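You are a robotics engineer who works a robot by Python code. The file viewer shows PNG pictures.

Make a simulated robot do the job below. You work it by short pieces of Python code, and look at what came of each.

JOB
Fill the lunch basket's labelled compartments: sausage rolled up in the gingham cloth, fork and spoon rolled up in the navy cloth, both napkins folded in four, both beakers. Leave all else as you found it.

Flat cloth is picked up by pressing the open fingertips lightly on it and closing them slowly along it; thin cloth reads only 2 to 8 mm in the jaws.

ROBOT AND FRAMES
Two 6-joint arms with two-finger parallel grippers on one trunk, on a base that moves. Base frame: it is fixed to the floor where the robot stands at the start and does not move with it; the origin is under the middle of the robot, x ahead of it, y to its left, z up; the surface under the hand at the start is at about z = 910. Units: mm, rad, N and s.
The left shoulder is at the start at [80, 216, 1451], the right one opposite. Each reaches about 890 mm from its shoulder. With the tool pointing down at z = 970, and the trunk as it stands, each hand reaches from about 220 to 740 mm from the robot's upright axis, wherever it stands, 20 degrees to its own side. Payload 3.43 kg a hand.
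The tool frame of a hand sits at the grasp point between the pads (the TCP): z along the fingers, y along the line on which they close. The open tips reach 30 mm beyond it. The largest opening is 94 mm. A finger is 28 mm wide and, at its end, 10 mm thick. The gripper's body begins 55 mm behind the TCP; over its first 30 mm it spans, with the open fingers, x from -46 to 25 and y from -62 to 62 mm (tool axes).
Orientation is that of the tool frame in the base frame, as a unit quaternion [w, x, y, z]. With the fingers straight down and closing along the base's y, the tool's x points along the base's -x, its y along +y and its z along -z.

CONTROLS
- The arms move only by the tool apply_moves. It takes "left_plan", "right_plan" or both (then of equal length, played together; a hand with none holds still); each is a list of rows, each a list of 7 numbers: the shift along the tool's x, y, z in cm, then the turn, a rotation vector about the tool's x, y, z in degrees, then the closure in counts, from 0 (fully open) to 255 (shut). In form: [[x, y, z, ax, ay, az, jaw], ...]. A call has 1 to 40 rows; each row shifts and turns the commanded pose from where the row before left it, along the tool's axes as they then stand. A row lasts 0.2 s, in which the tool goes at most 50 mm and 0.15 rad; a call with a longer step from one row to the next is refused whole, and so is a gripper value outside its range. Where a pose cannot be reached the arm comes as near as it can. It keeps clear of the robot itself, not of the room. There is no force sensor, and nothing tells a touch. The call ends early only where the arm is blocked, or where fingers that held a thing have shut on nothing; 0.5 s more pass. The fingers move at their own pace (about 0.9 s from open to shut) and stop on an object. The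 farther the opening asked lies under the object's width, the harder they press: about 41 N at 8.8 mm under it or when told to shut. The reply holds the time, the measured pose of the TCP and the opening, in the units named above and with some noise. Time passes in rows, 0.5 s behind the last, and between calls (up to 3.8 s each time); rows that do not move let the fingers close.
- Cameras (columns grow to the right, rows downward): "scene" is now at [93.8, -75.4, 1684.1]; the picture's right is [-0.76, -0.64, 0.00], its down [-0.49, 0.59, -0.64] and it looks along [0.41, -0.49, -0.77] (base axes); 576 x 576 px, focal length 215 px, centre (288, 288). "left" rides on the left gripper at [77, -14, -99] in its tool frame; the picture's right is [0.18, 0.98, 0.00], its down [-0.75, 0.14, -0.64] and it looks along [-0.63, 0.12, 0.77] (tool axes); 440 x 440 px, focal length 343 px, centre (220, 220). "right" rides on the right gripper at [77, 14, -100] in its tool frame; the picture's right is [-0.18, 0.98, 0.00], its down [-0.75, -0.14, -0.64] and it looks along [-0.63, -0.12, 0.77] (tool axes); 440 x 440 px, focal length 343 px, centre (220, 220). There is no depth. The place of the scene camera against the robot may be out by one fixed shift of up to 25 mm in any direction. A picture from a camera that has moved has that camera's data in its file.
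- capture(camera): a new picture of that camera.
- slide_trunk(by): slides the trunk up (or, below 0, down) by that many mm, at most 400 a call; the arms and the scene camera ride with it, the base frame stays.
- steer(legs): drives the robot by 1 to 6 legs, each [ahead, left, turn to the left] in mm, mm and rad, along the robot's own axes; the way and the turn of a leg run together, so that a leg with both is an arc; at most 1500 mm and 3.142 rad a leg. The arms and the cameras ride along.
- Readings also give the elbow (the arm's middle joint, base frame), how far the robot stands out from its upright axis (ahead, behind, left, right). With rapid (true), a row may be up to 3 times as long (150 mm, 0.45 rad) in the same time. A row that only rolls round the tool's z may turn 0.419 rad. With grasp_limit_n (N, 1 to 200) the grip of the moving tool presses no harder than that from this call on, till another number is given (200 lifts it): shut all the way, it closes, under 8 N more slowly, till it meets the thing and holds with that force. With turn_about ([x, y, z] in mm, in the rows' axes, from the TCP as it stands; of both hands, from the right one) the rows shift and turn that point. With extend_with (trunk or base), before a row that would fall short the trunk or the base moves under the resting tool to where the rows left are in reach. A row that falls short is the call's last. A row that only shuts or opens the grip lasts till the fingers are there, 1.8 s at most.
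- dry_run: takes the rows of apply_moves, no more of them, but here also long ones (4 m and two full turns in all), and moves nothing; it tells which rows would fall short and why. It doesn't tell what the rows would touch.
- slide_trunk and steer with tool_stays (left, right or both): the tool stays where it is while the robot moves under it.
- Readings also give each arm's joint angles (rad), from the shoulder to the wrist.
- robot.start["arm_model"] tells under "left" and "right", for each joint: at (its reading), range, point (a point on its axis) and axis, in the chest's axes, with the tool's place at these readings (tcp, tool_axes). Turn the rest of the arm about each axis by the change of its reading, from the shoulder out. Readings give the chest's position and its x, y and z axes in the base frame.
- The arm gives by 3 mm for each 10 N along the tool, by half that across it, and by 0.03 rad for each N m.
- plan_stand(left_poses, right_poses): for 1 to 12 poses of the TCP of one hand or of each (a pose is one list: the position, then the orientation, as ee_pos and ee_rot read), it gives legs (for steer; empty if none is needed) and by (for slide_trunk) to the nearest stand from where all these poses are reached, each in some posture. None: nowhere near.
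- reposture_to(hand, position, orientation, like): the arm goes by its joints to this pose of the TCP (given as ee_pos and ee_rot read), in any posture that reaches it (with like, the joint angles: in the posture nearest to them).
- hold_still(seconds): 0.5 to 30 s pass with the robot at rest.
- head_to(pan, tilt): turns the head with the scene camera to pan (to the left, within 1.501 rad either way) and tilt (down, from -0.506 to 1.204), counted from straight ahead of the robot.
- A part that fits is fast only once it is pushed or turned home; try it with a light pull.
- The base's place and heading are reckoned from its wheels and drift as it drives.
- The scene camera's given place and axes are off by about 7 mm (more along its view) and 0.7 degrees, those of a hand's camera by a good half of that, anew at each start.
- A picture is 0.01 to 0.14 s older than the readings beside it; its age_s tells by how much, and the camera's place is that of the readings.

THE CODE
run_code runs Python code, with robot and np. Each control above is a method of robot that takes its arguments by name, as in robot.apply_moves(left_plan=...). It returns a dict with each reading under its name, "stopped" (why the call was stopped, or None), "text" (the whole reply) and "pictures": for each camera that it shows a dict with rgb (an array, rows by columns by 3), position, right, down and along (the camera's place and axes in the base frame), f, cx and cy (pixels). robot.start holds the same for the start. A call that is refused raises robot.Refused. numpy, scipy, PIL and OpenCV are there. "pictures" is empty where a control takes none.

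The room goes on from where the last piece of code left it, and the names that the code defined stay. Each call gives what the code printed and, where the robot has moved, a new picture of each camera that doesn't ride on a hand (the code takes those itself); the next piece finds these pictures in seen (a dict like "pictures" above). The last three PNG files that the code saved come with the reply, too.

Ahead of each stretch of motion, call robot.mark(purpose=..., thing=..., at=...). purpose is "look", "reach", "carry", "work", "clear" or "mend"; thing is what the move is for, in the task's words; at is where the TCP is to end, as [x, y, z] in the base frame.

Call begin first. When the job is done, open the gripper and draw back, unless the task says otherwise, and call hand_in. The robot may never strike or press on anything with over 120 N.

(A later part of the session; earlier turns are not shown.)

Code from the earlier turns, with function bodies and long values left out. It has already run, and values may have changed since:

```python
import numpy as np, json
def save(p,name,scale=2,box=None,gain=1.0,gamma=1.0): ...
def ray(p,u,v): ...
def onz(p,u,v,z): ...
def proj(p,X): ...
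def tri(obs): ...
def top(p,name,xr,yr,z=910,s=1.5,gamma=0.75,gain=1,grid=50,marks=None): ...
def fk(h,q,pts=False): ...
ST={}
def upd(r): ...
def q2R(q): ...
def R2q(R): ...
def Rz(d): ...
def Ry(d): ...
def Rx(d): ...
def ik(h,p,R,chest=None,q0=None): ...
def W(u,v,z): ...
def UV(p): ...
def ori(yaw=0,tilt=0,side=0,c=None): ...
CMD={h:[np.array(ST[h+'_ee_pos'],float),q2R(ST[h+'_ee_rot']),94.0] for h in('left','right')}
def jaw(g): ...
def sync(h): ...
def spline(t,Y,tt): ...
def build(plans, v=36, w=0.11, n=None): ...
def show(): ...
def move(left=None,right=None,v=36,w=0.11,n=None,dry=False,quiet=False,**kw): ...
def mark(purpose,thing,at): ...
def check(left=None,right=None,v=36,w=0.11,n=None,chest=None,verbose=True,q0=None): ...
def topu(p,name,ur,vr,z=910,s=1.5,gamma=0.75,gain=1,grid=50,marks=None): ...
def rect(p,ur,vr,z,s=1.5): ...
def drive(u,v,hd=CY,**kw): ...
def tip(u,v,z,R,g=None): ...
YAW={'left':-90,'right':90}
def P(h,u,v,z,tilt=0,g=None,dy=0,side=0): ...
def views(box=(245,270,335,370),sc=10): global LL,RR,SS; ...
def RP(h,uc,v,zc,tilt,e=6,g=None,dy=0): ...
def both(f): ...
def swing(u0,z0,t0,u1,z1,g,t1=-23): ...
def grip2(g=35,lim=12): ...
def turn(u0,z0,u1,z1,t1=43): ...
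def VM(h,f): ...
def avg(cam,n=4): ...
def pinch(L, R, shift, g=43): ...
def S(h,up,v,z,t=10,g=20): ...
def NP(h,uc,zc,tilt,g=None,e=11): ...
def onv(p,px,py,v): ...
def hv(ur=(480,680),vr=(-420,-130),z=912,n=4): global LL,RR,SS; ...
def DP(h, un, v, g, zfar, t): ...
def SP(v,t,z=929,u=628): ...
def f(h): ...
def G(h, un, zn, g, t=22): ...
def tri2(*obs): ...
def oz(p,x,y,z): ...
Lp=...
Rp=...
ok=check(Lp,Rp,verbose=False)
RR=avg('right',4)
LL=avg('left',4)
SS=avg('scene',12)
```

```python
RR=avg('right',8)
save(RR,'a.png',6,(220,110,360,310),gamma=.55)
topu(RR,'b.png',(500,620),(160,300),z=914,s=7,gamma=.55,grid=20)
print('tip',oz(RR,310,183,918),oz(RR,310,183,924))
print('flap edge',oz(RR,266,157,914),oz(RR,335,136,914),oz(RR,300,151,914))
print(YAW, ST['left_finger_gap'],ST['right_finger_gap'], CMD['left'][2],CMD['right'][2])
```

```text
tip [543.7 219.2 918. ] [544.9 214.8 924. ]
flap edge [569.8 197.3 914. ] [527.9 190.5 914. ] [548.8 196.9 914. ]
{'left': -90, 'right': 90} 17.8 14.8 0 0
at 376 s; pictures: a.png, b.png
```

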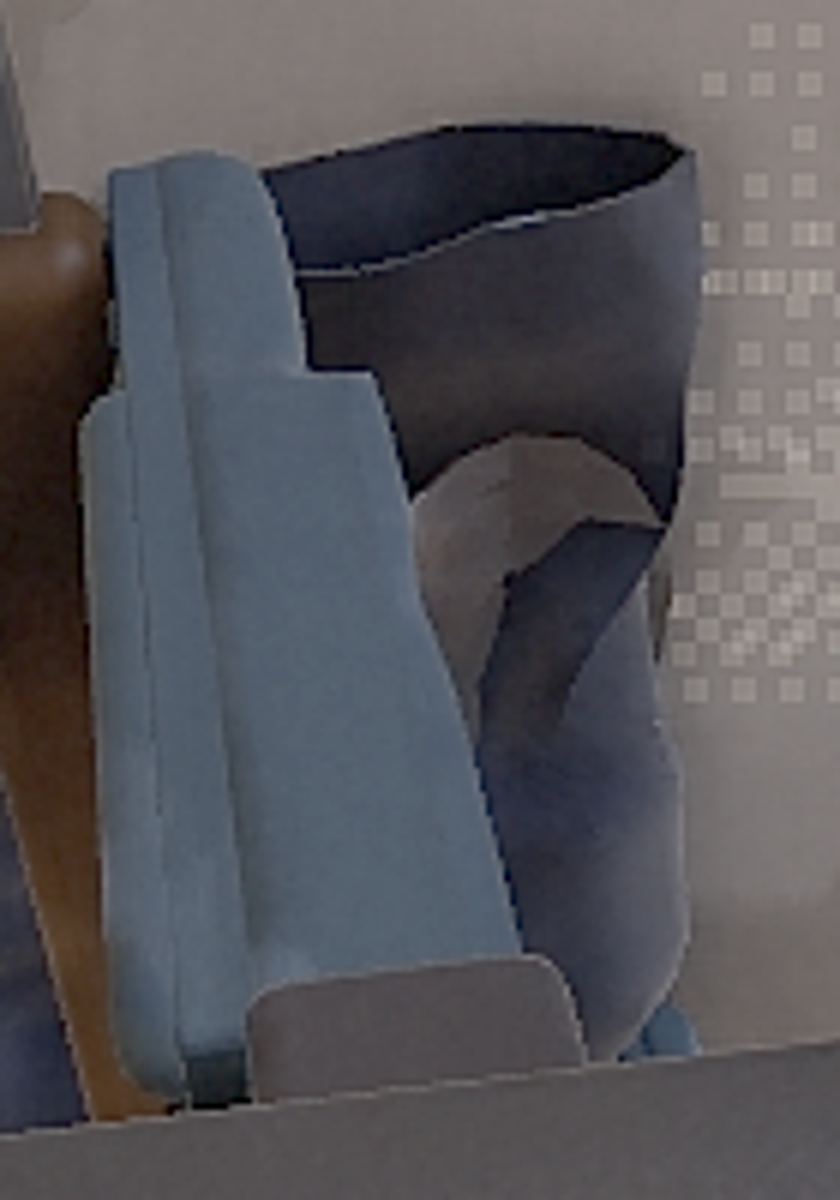

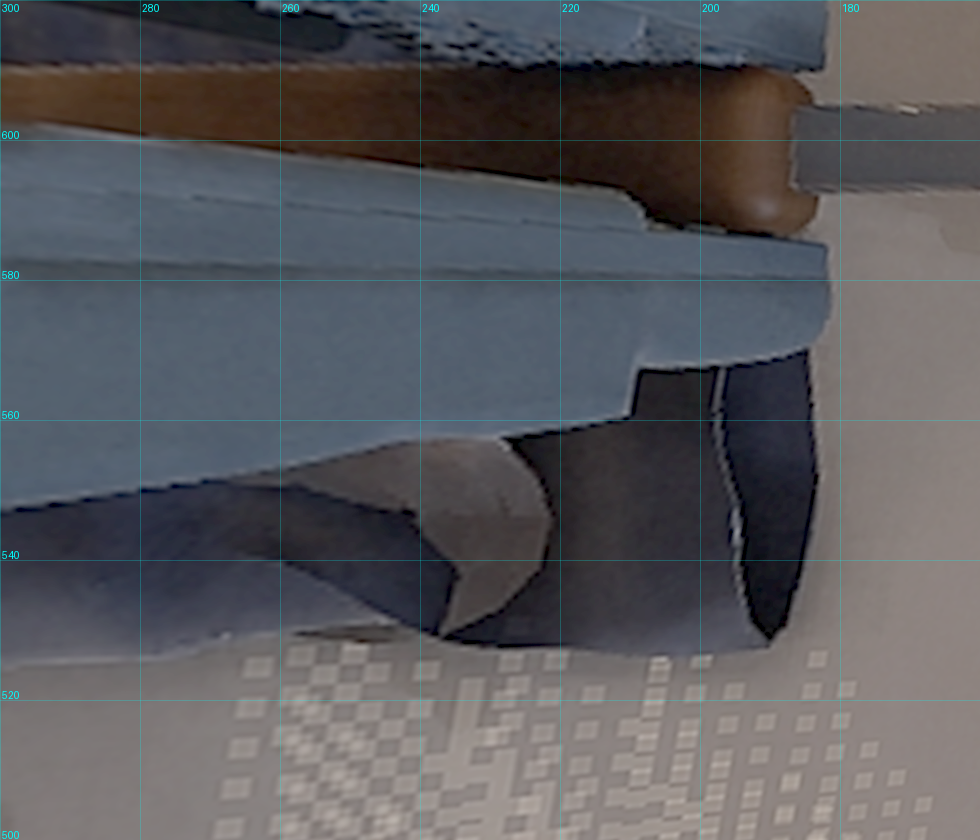

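```python
Rr=ori(10,0,0)
Lw=[P('left',547.8,331,916,0,0),P('left',547.8,331,914,0,0),P('left',547.8,331,912.8,0,0)]
Rw=[tip(560,182,950,ori(35,0,0),0),tip(549,191,930,Rr,0),tip(549,192.5,917,Rr,0)]
print(check(Lw,Rw,w=0.14))
move(Lw,Rw,w=0.14,dry=True)
```

```text
left 13 rows; bad [] [] qmin [-0.44  0.02  0.    1.69 -0.   -1.72 -1.15] qmax [-0.44  0.02  0.    1.7   0.   -1.71 -1.15] maxstep 0.0 elbow zmin 1141
right 13 rows; bad [] [] qmin [-0.4  -0.    0.    1.72  0.   -1.88 -1.27] qmax [-0.29  0.1   0.    1.8   0.   -1.72  0.24] maxstep 0.15 elbow zmin 1141
True
13 rows; every row is in reach
at 376 s; pictures: scene
```

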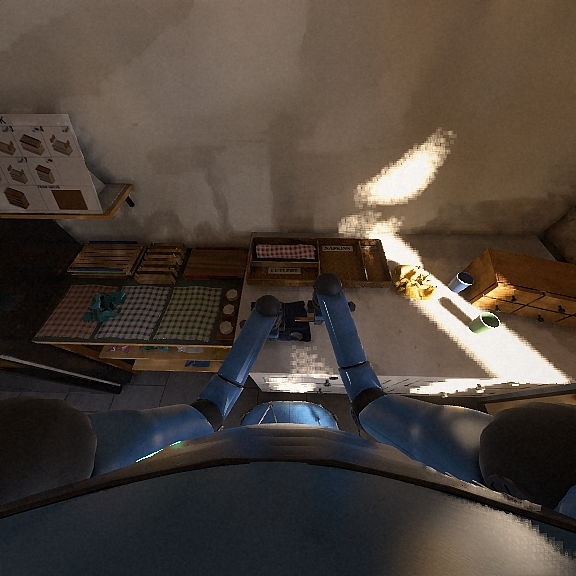

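```python
mark('mend','navy cloth',Rw[-1][0])
move(Lw,Rw,w=0.14,v=[36,20,10])
hv((480,720),(140,460),912,4)
```

```text
14 rows t= 380.2
left uvz [547.9 330.4 947.2] err [ 0.1 -0.6  4.4] rot err [ 0.1 -0.3  0.1] gap 17.8 q [-0.44  0.02  0.    1.7  -0.   -1.72 -1.14]
right uvz [548.9 192.6 948.1] err [-0.1  0.1  1.1] rot err [ 0.2 -0.3  0.2] gap 14.8 q [-0.4  -0.    0.    1.73  0.   -1.72  0.24]
at 380 s; pictures: scene, a.png, b.png
```

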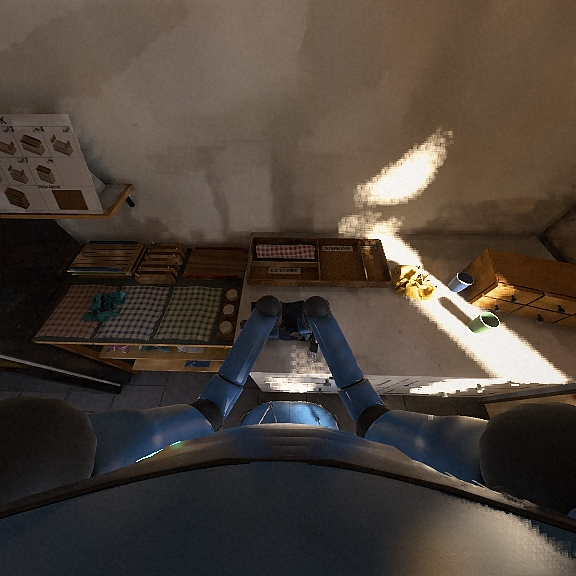

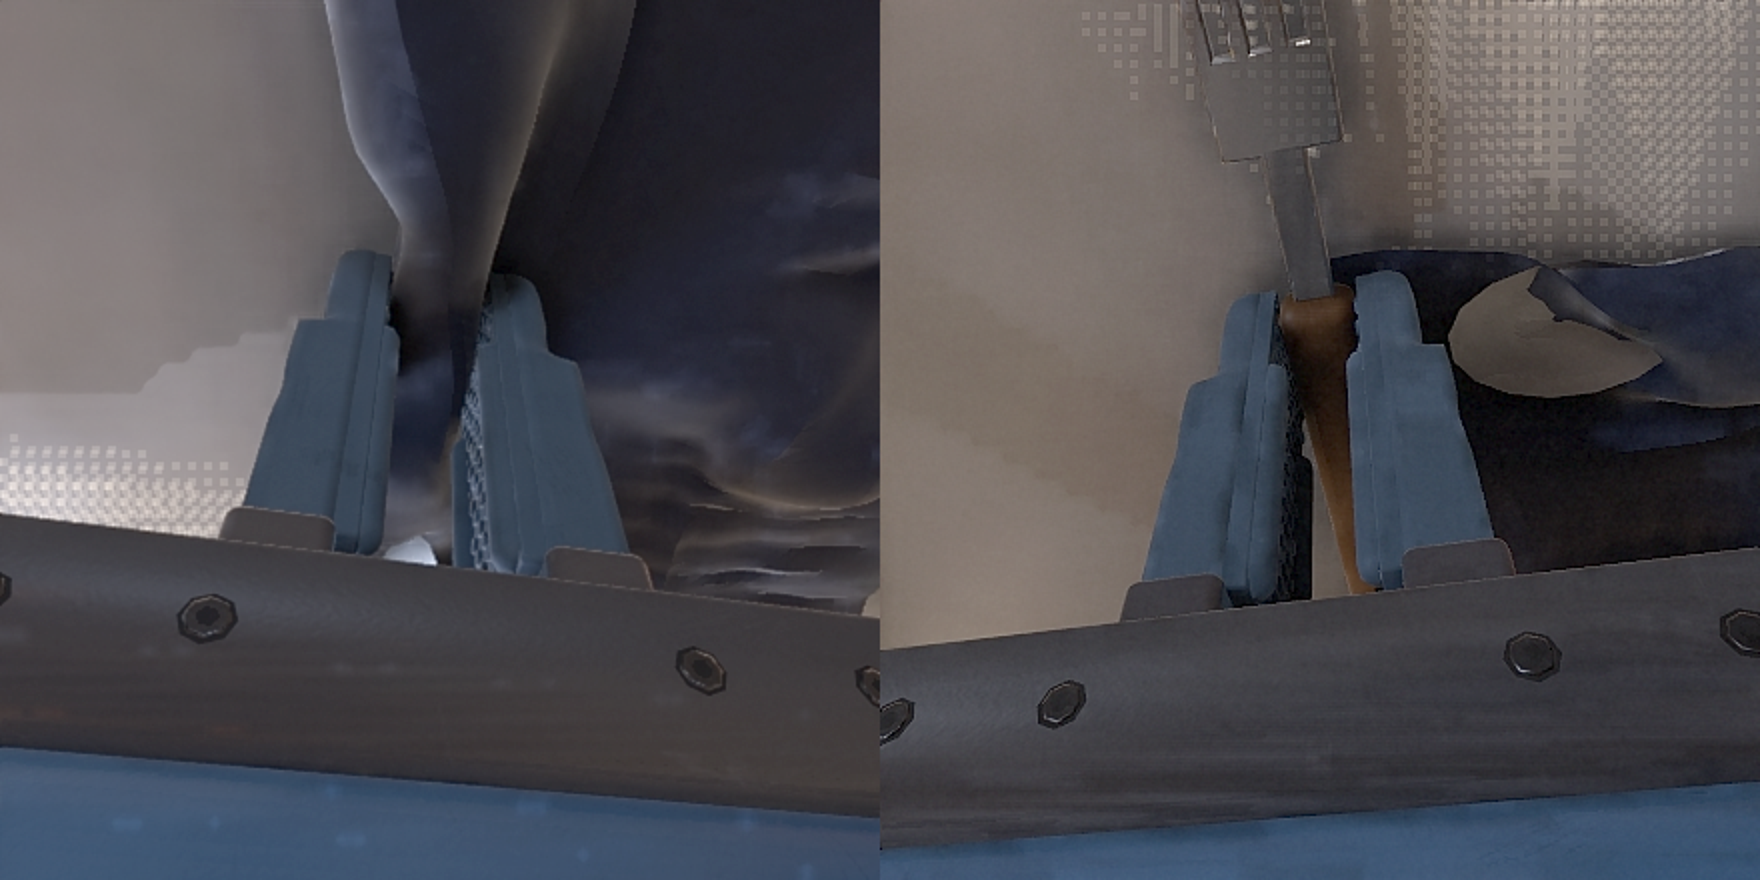

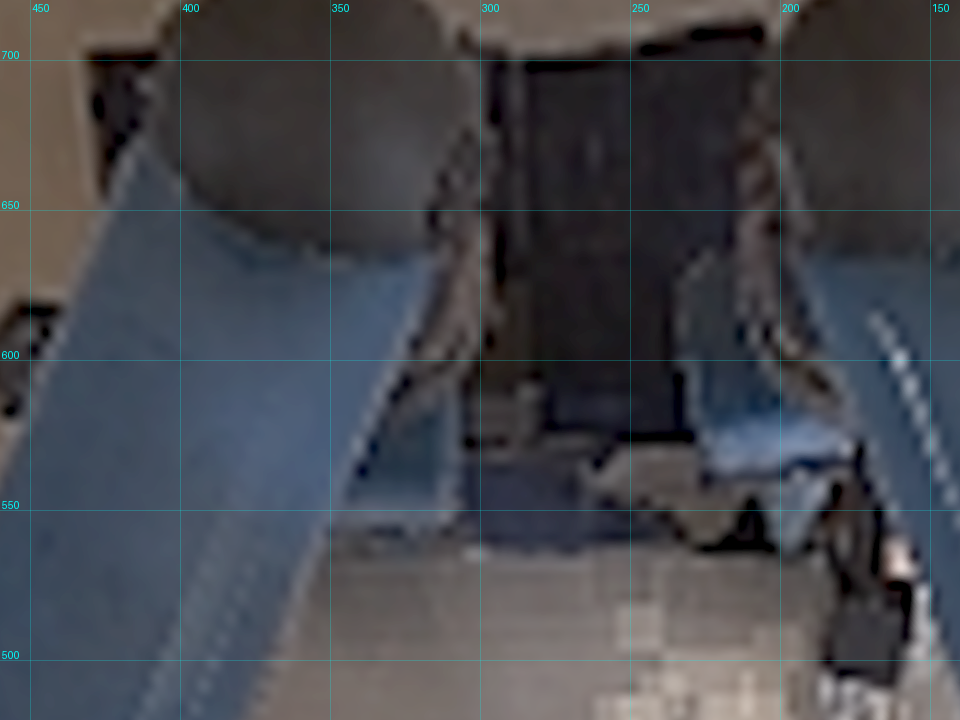

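```python
RR=avg('right',12)
save(RR,'a.png',6,(250,100,440,300),gamma=.5,gain=1.2)
topu(RR,'b.png',(510,630),(170,310),z=916,s=7,gamma=.5,gain=1.2,grid=20)
```

```text
at 380 s; pictures: a.png, b.png
```

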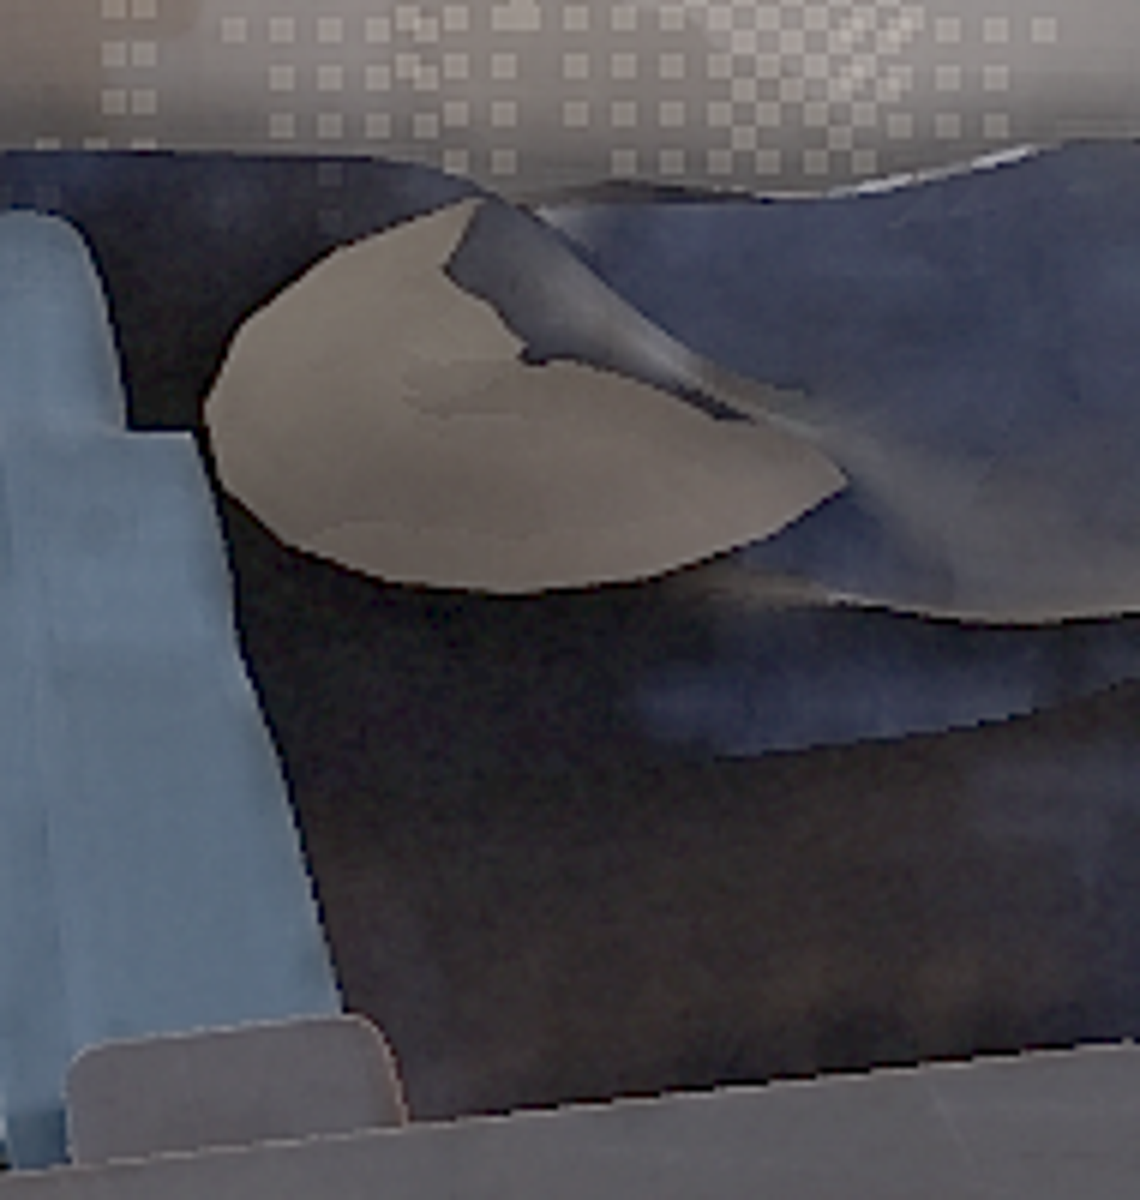

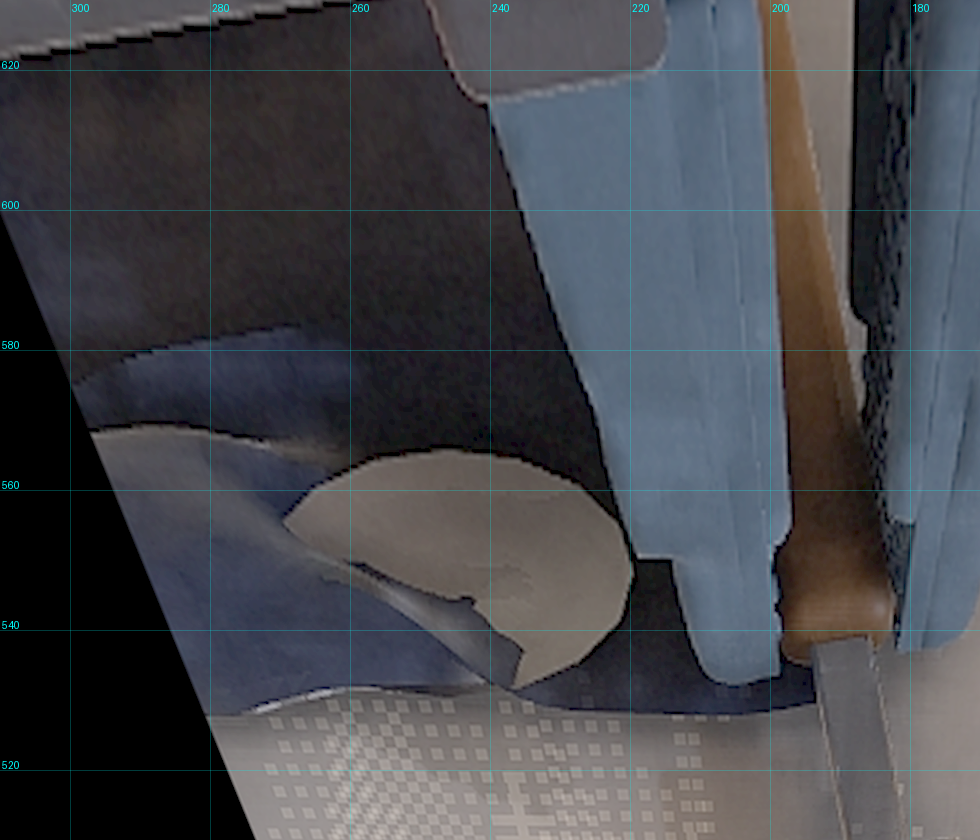

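```python
mark('mend','navy cloth',W(549,194,942))
move(None,[tip(549,194,914,Rr,0),tip(549,194,905,Rr,0)],v=[10,4],grasp_limit_n=8)
mark('mend','spoon',W(548,392,944))
move([P('left',548,331,917.5,0,27),P('left',548,392,916,0,27),P('left',548,392,913.5,0,27)],None,v=[10,20,10],n=[3,4,1])
hv((480,720),(140,460),912,4)
```

```text
4 rows t= 381.3
left uvz [547.6 330.2 947.2] err [-0.2 -0.8  4.4] rot err [ 0.1 -0.5  0.1] gap 17.8 q [-0.44  0.02  0.    1.7  -0.   -1.71 -1.14]
right uvz [549.2 194.1 941.5] err [0.2 0.1 6.5] rot err [ 0.4 -0.5  0.2] gap 15.2 q [-0.4  -0.    0.    1.7   0.   -1.7   0.24]
8 rows t= 383.8
left uvz [548.1 391.6 942.8] err [ 0.1 -0.4 -0.7] rot err [ 0.6 -0.1 -0.1] gap 27.0 q [-0.28 -0.03  0.    1.74 -0.01 -1.72 -1.31]
right uvz [549.8 194.4 941.5] err [0.8 0.4 6.5] rot err [ 0.4 -0.5  0.2] gap 15.2 q [-0.4  -0.    0.    1.7   0.   -1.7   0.24]
at 384 s; pictures: scene, a.png, b.png
```

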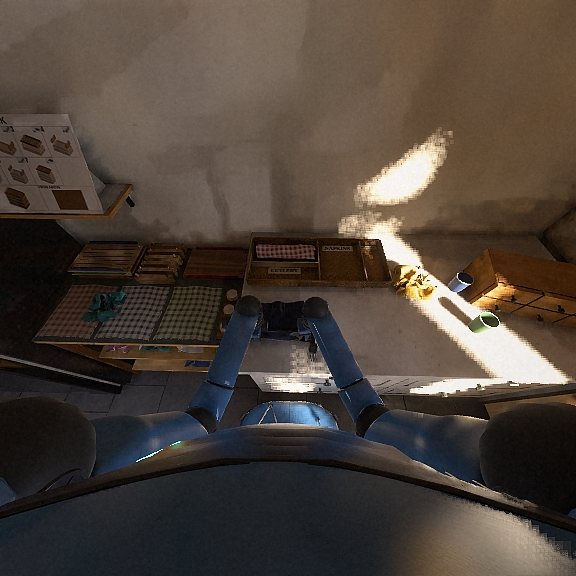

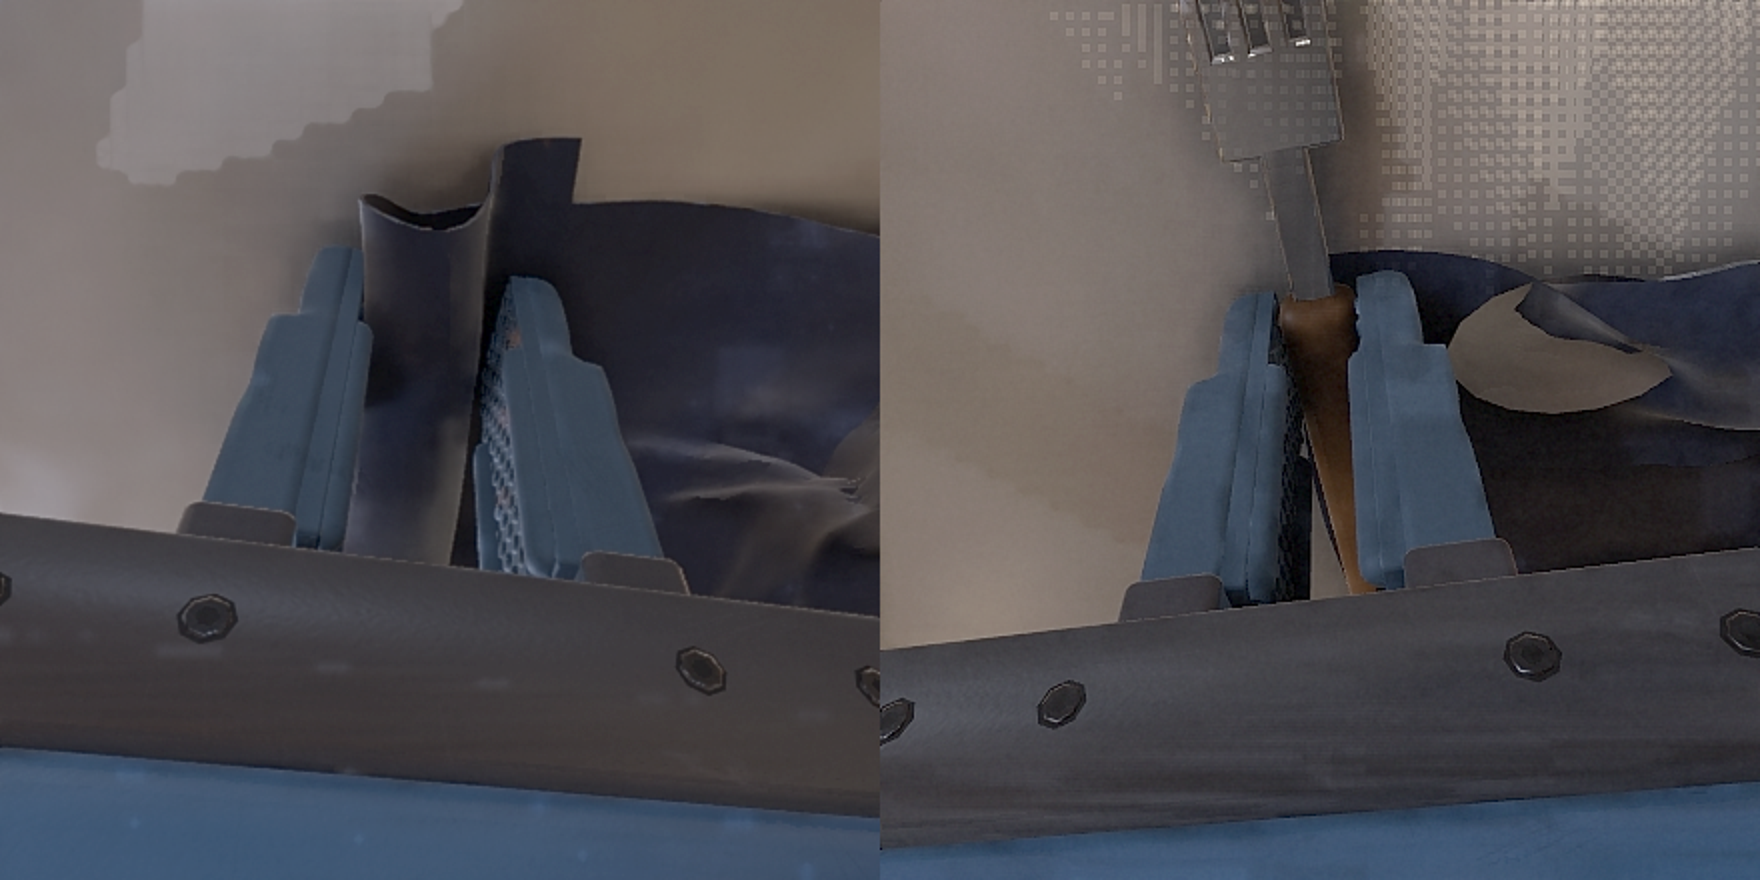

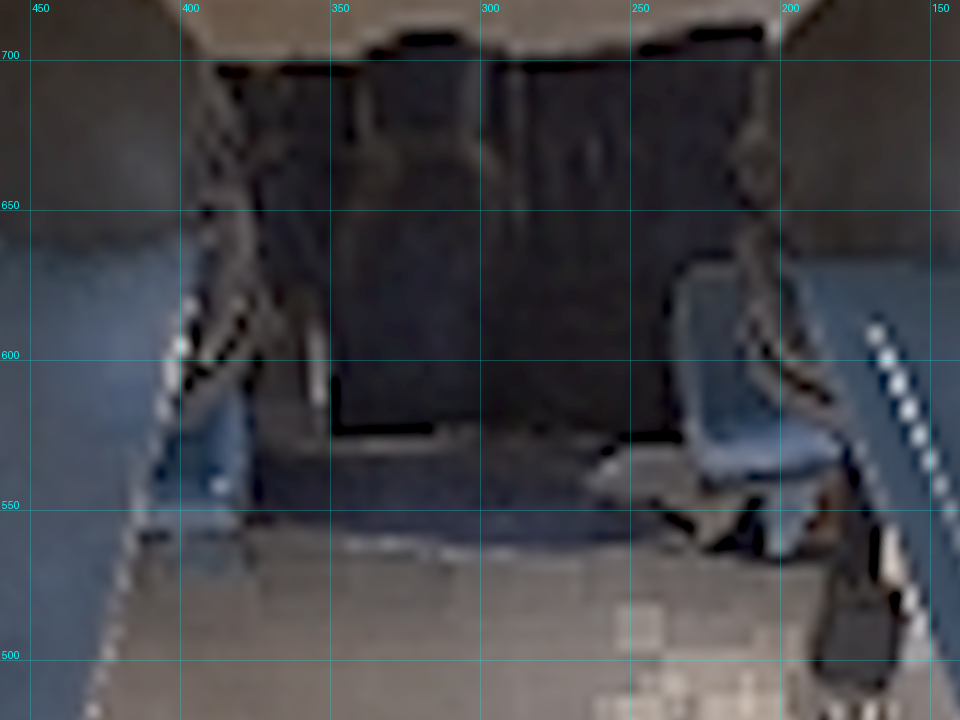

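```python
mark('mend','navy cloth',W(548,326,943))
move([P('left',548,392,913.8,0,0)],None,n=[1],grasp_limit_n=3)
print(ST['left_finger_gap'])
move([P('left',548,360,913.8,0,0)],None,n=[5])
hv((480,720),(140,460),912,4)
```

```text
1 rows t= 385.6
left uvz [547.9 392.1 943.5] err [-0.1  0.1 -0.3] rot err [ 0.6 -0.1 -0.1] gap 18.1 q [-0.28 -0.03  0.    1.75 -0.01 -1.72 -1.31]
right uvz [549.7 194.4 941.5] err [0.7 0.4 6.5] rot err [ 0.4 -0.5  0.2] gap 15.2 q [-0.4  -0.    0.    1.7   0.   -1.7   0.24]
18.1
5 rows t= 387.0
left uvz [548.3 360.6 943. ] err [ 0.3  0.6 -0.8] rot err [ 0.6 -0.2 -0.1] gap 18.1 q [-0.37 -0.    0.    1.72 -0.01 -1.71 -1.22]
right uvz [549.7 194.3 941.5] err [0.7 0.3 6.5] rot err [ 0.4 -0.5  0.2] gap 15.2 q [-0.4  -0.    0.    1.71  0.   -1.7   0.24]
at 387 s; pictures: scene, a.png, b.png
```

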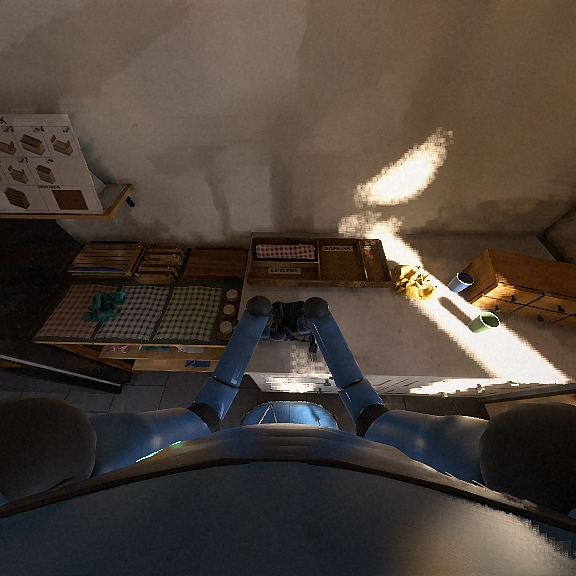

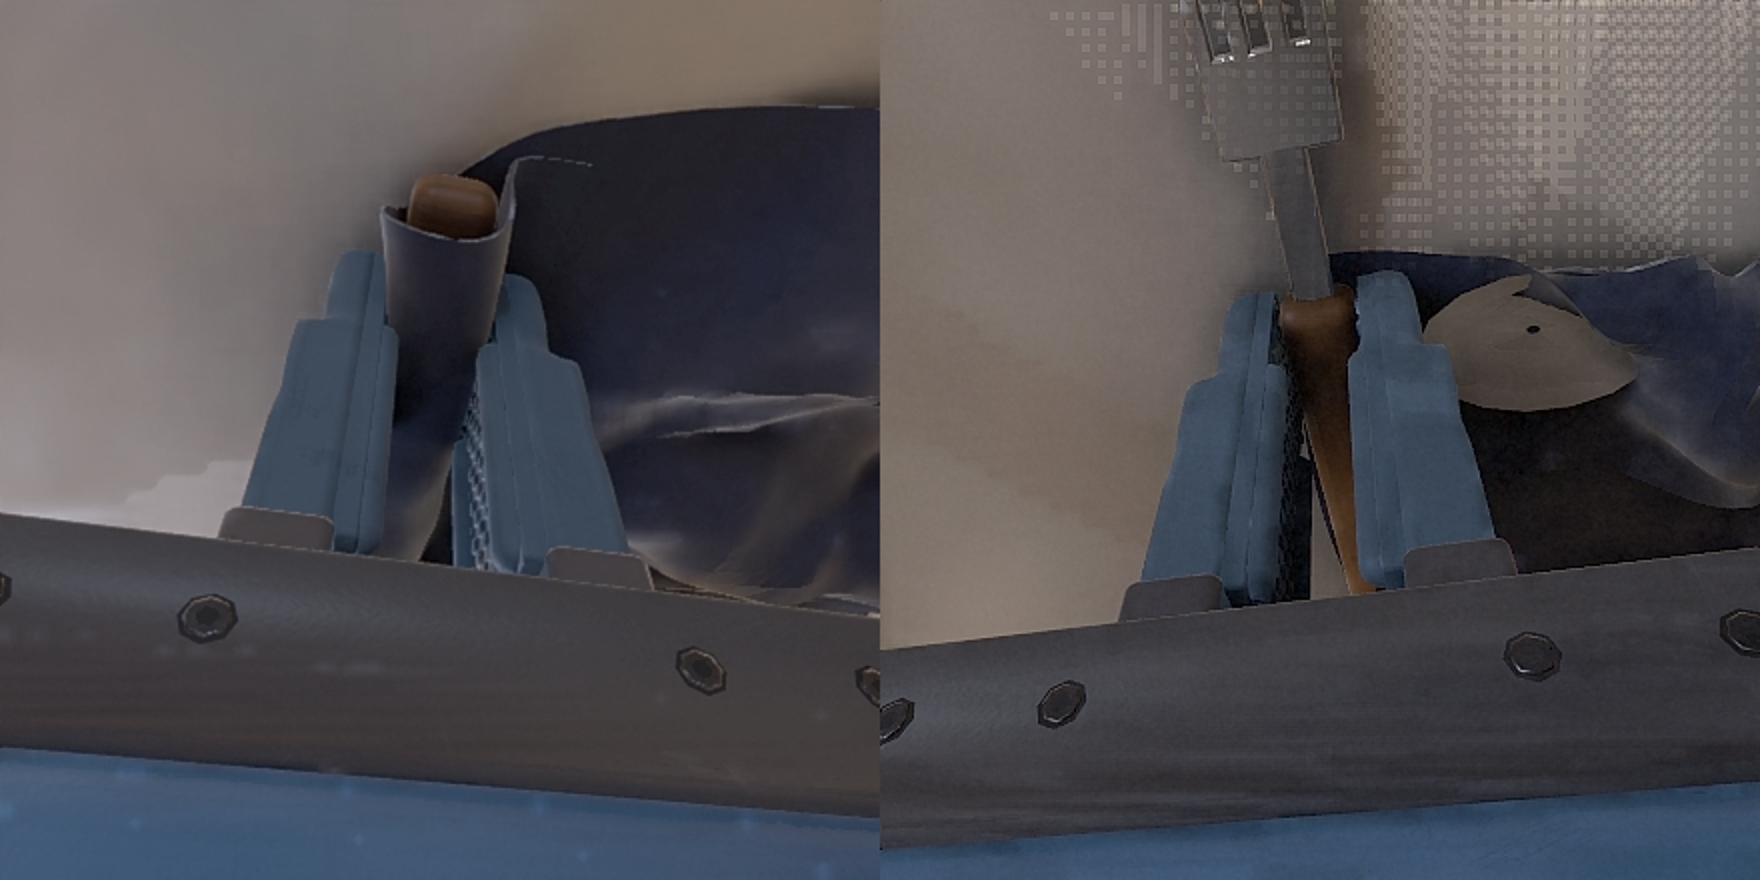

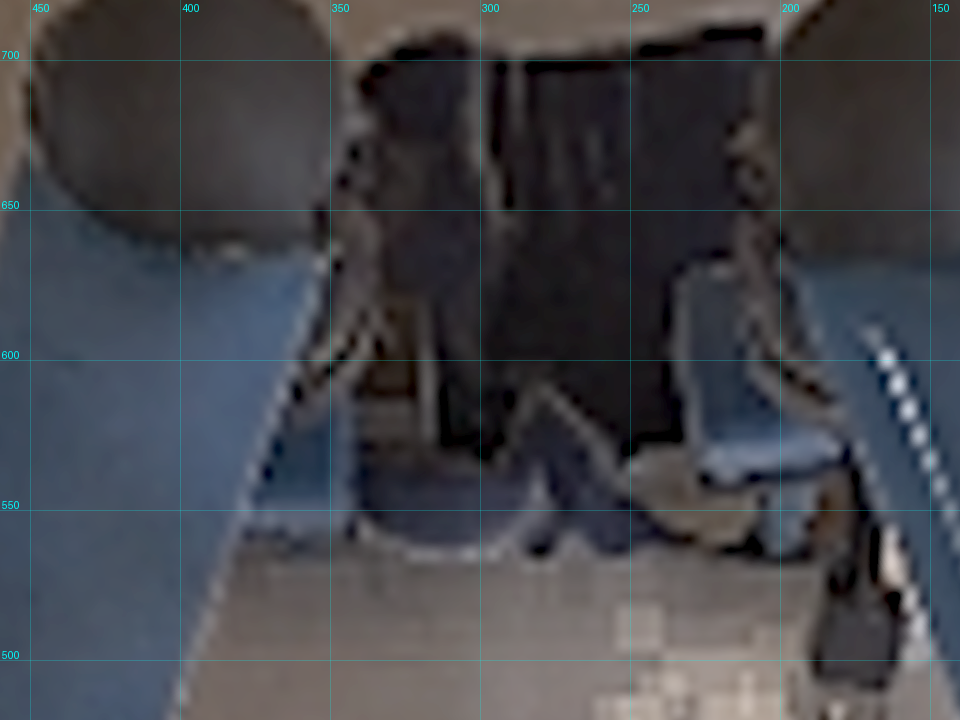

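```python
move([P('left',548,323,913.8,0,0)],None,n=[5])
mark('mend','spoon',W(548,390,944))
move([P('left',548,323,913.8,0,0)],[tip(549,194,901,Rr,0)],n=[3],quiet=True)
move([P('left',548,323,913.8,0,0)],None,n=[2],grasp_limit_n=35)
move([P('left',548,348,913.8,0,0)],None,n=[5])
hv((480,720),(140,460),912,4)
```

```text
5 rows t= 388.4
left uvz [548.2 323.2 942.8] err [ 0.2  0.2 -1. ] rot err [ 0.6 -0.2 -0.1] gap 18.1 q [-0.46  0.04  0.    1.67 -0.01 -1.71 -1.13]
right uvz [549.7 194.3 941.5] err [0.7 0.3 6.5] rot err [ 0.4 -0.5  0.2] gap 15.2 q [-0.4  -0.    0.    1.71  0.   -1.7   0.24]
2 rows t= 389.7
left uvz [547.  323.1 942.9] err [-1.   0.1 -0.9] rot err [ 0.1 -0.3 -0.1] gap 17.8 q [-0.46  0.03  0.    1.68 -0.   -1.7  -1.13]
right uvz [549.7 194.3 941.4] err [ 0.7  0.3 10.4] rot err [ 0.5 -0.6  0.2] gap 15.2 q [-0.4   0.    0.    1.7   0.   -1.69  0.24]
5 rows t= 391.2
left uvz [547.2 348.5 943.3] err [-0.8  0.5 -0.5] rot err [ 0.2  0.1 -0. ] gap 17.8 q [-0.4   0.    0.    1.7  -0.   -1.71 -1.19]
right uvz [550.2 195.5 941.4] err [ 1.2  1.5 10.4] rot err [ 0.5 -0.6  0.2] gap 15.2 q [-0.4   0.    0.    1.7   0.01 -1.69  0.24]
at 391 s; pictures: scene, a.png, b.png
```

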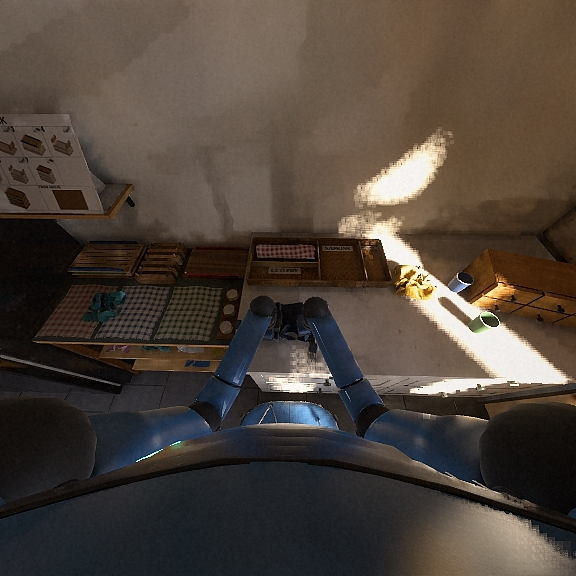

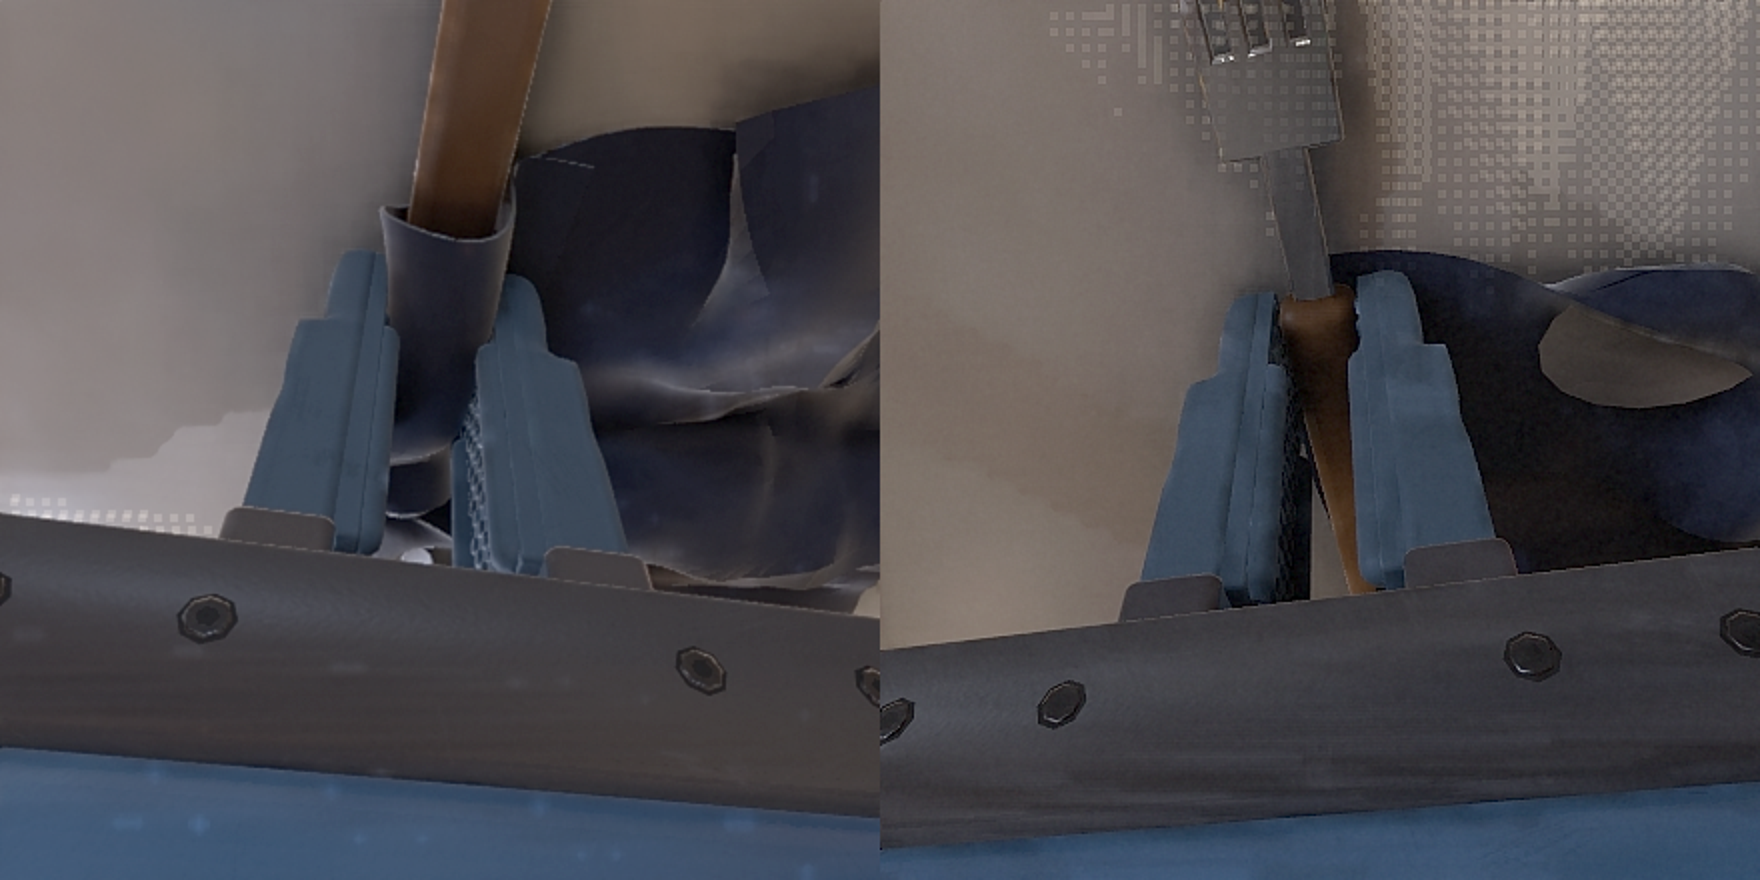

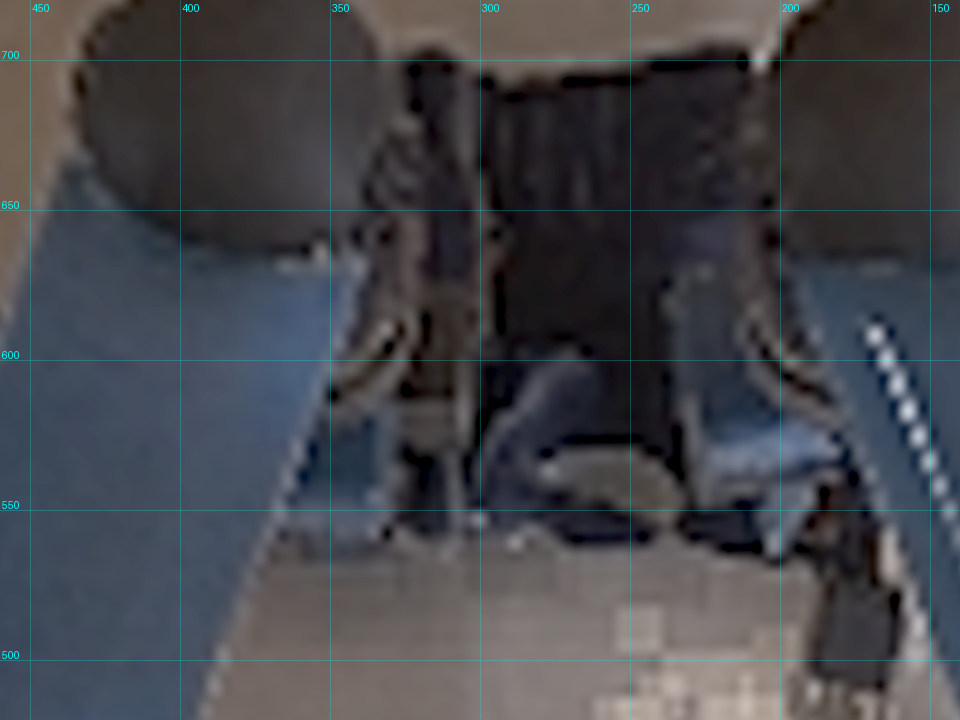

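```python
for vv in (358,368):
    move([P('left',548,vv,913.8,0,0)],None,n=[2],quiet=True)
    eL=UV(ST['left_ee_pos'])[1]-vv; eR=UV(ST['right_ee_pos'])[1]-194
    print(vv,round(eL,1),round(eR,1),ST['left_finger_gap'])
    if eR>4.5: break
show()
hv((480,720),(140,460),912,4)
```

```text
358 -0.5 1.5 17.8
368 -3.6 3.0 17.8
left uvz [547.8 364.4 943.2] err [-0.2 -3.6 -0.6] rot err [-0.2  0.  -0.1] gap 17.8 q [-0.35 -0.01  0.    1.72  0.   -1.71 -1.24]
right uvz [550.8 197.  941.3] err [ 1.8  3.  10.3] rot err [ 1.3 -0.6  0.1] gap 15.5 q [-0.4   0.    0.    1.7   0.02 -1.69  0.24]
at 393 s; pictures: scene, a.png, b.png
```

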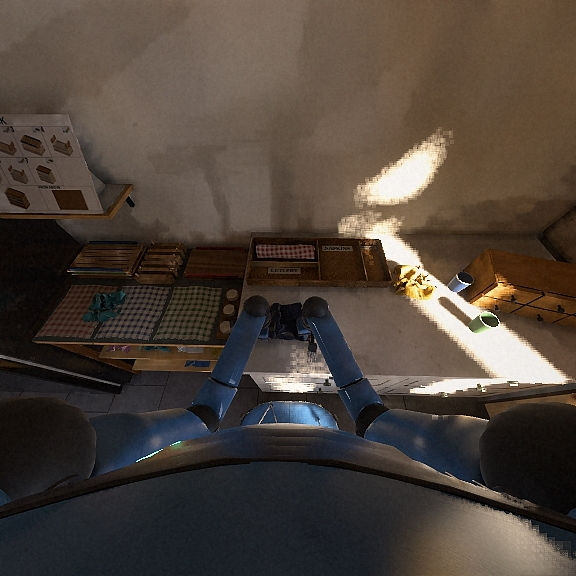

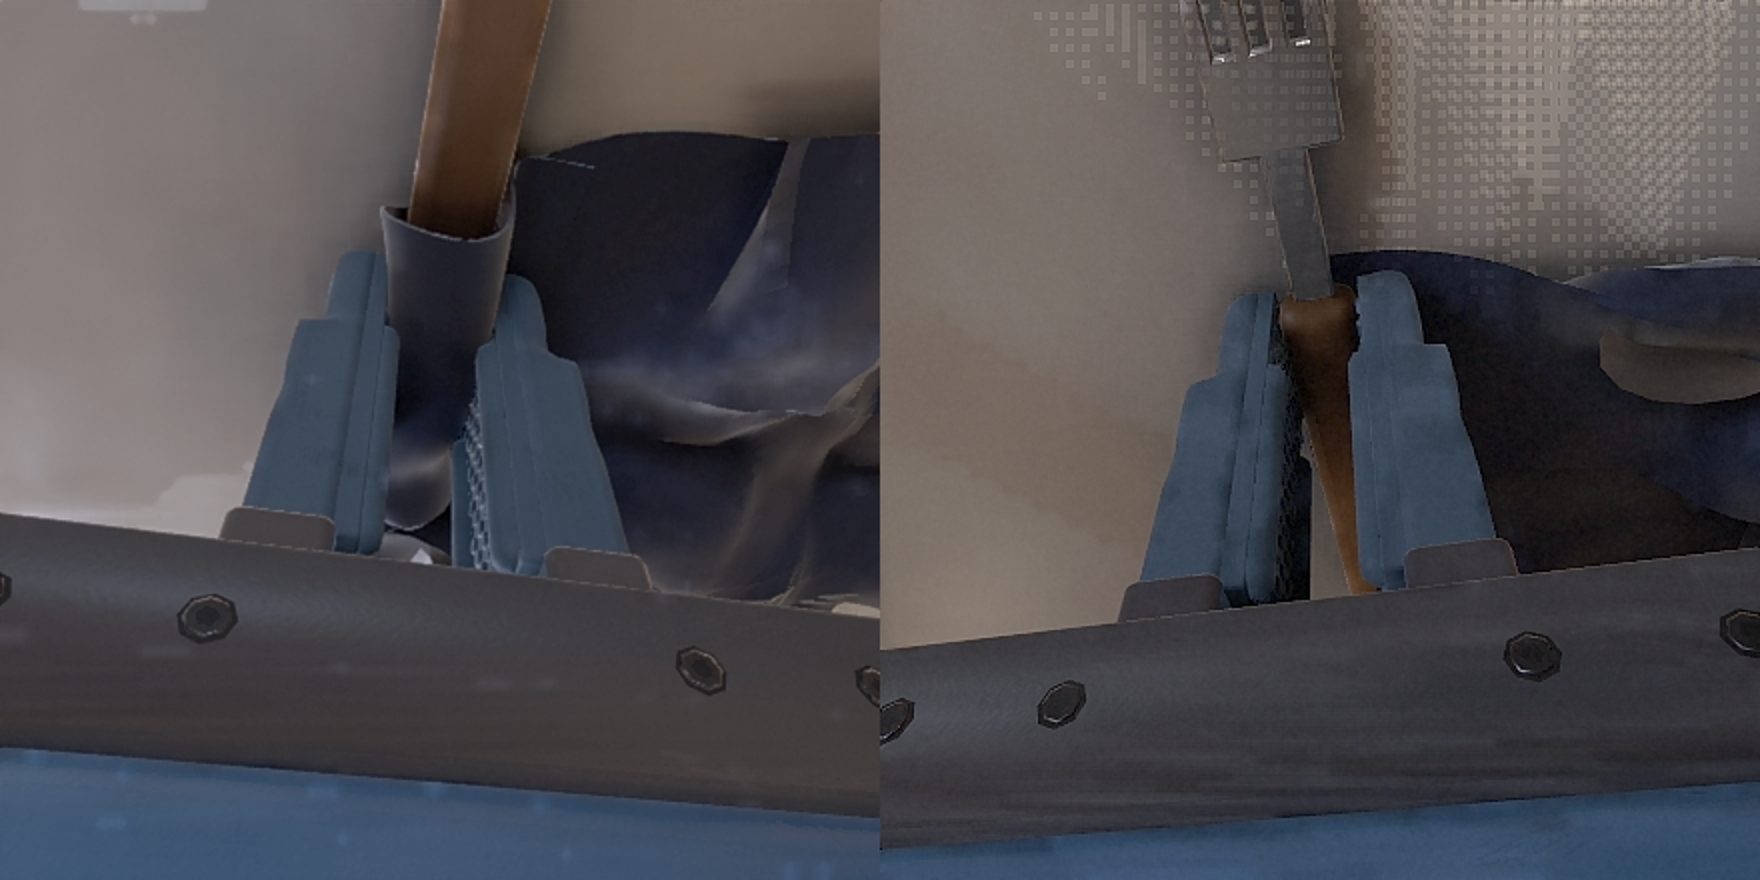

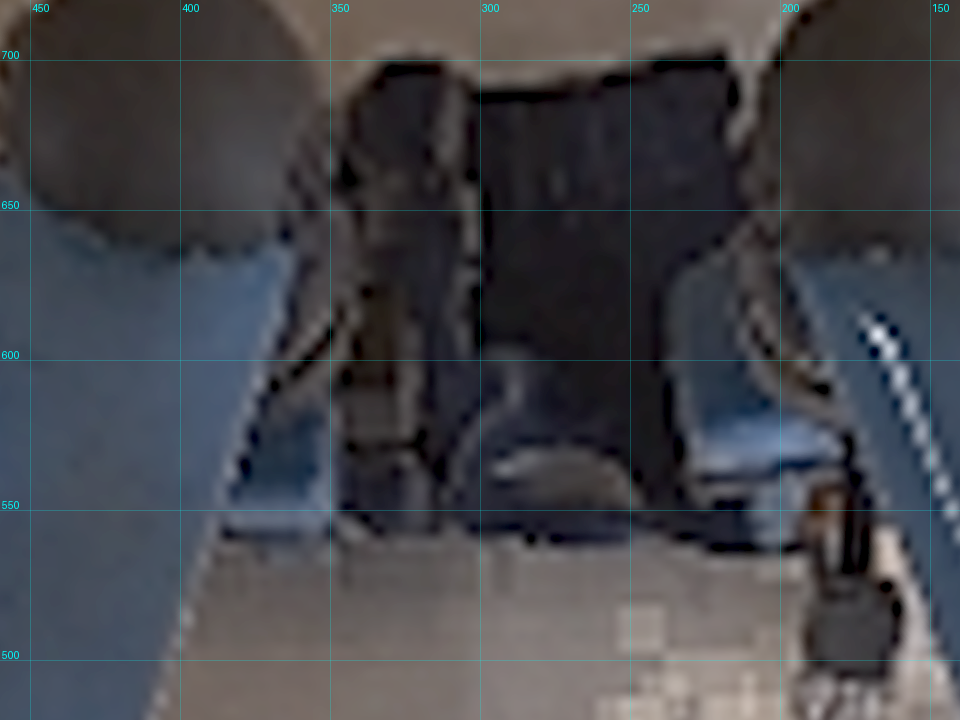

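```python
def swing(r,psi,th,z=916):
    ps,t=np.radians([psi,th]);H=np.array([550-r*np.sin(ps),207+r*np.cos(ps)])
    T=H+[-8*np.cos(t)+66*np.sin(t),8*np.sin(t)+66*np.cos(t)]
    return P('left',T[0],T[1],z,0,0,dy=-th)
Lw=[swing(86,3,3,915),swing(85,18,17)]
mark('mend','spoon',Lw[-1][0])
move(Lw,None,n=[2,6],grasp_limit_n=200)
hv((480,720),(140,460),912,4)
```

```text
8 rows t= 394.6
left uvz [536.4 352.6 945.7] err [ 1.1 -0.7 -0.3] rot err [-0.  -0.6  0.3] gap 17.8 q [-0.4  -0.03  0.    1.75 -0.   -1.71 -1.48]
right uvz [550.8 197.  941.3] err [ 1.8  3.  10.3] rot err [ 1.  -0.4  0.3] gap 15.5 q [-0.4   0.    0.    1.7   0.02 -1.69  0.24]
at 395 s; pictures: scene, a.png, b.png
```

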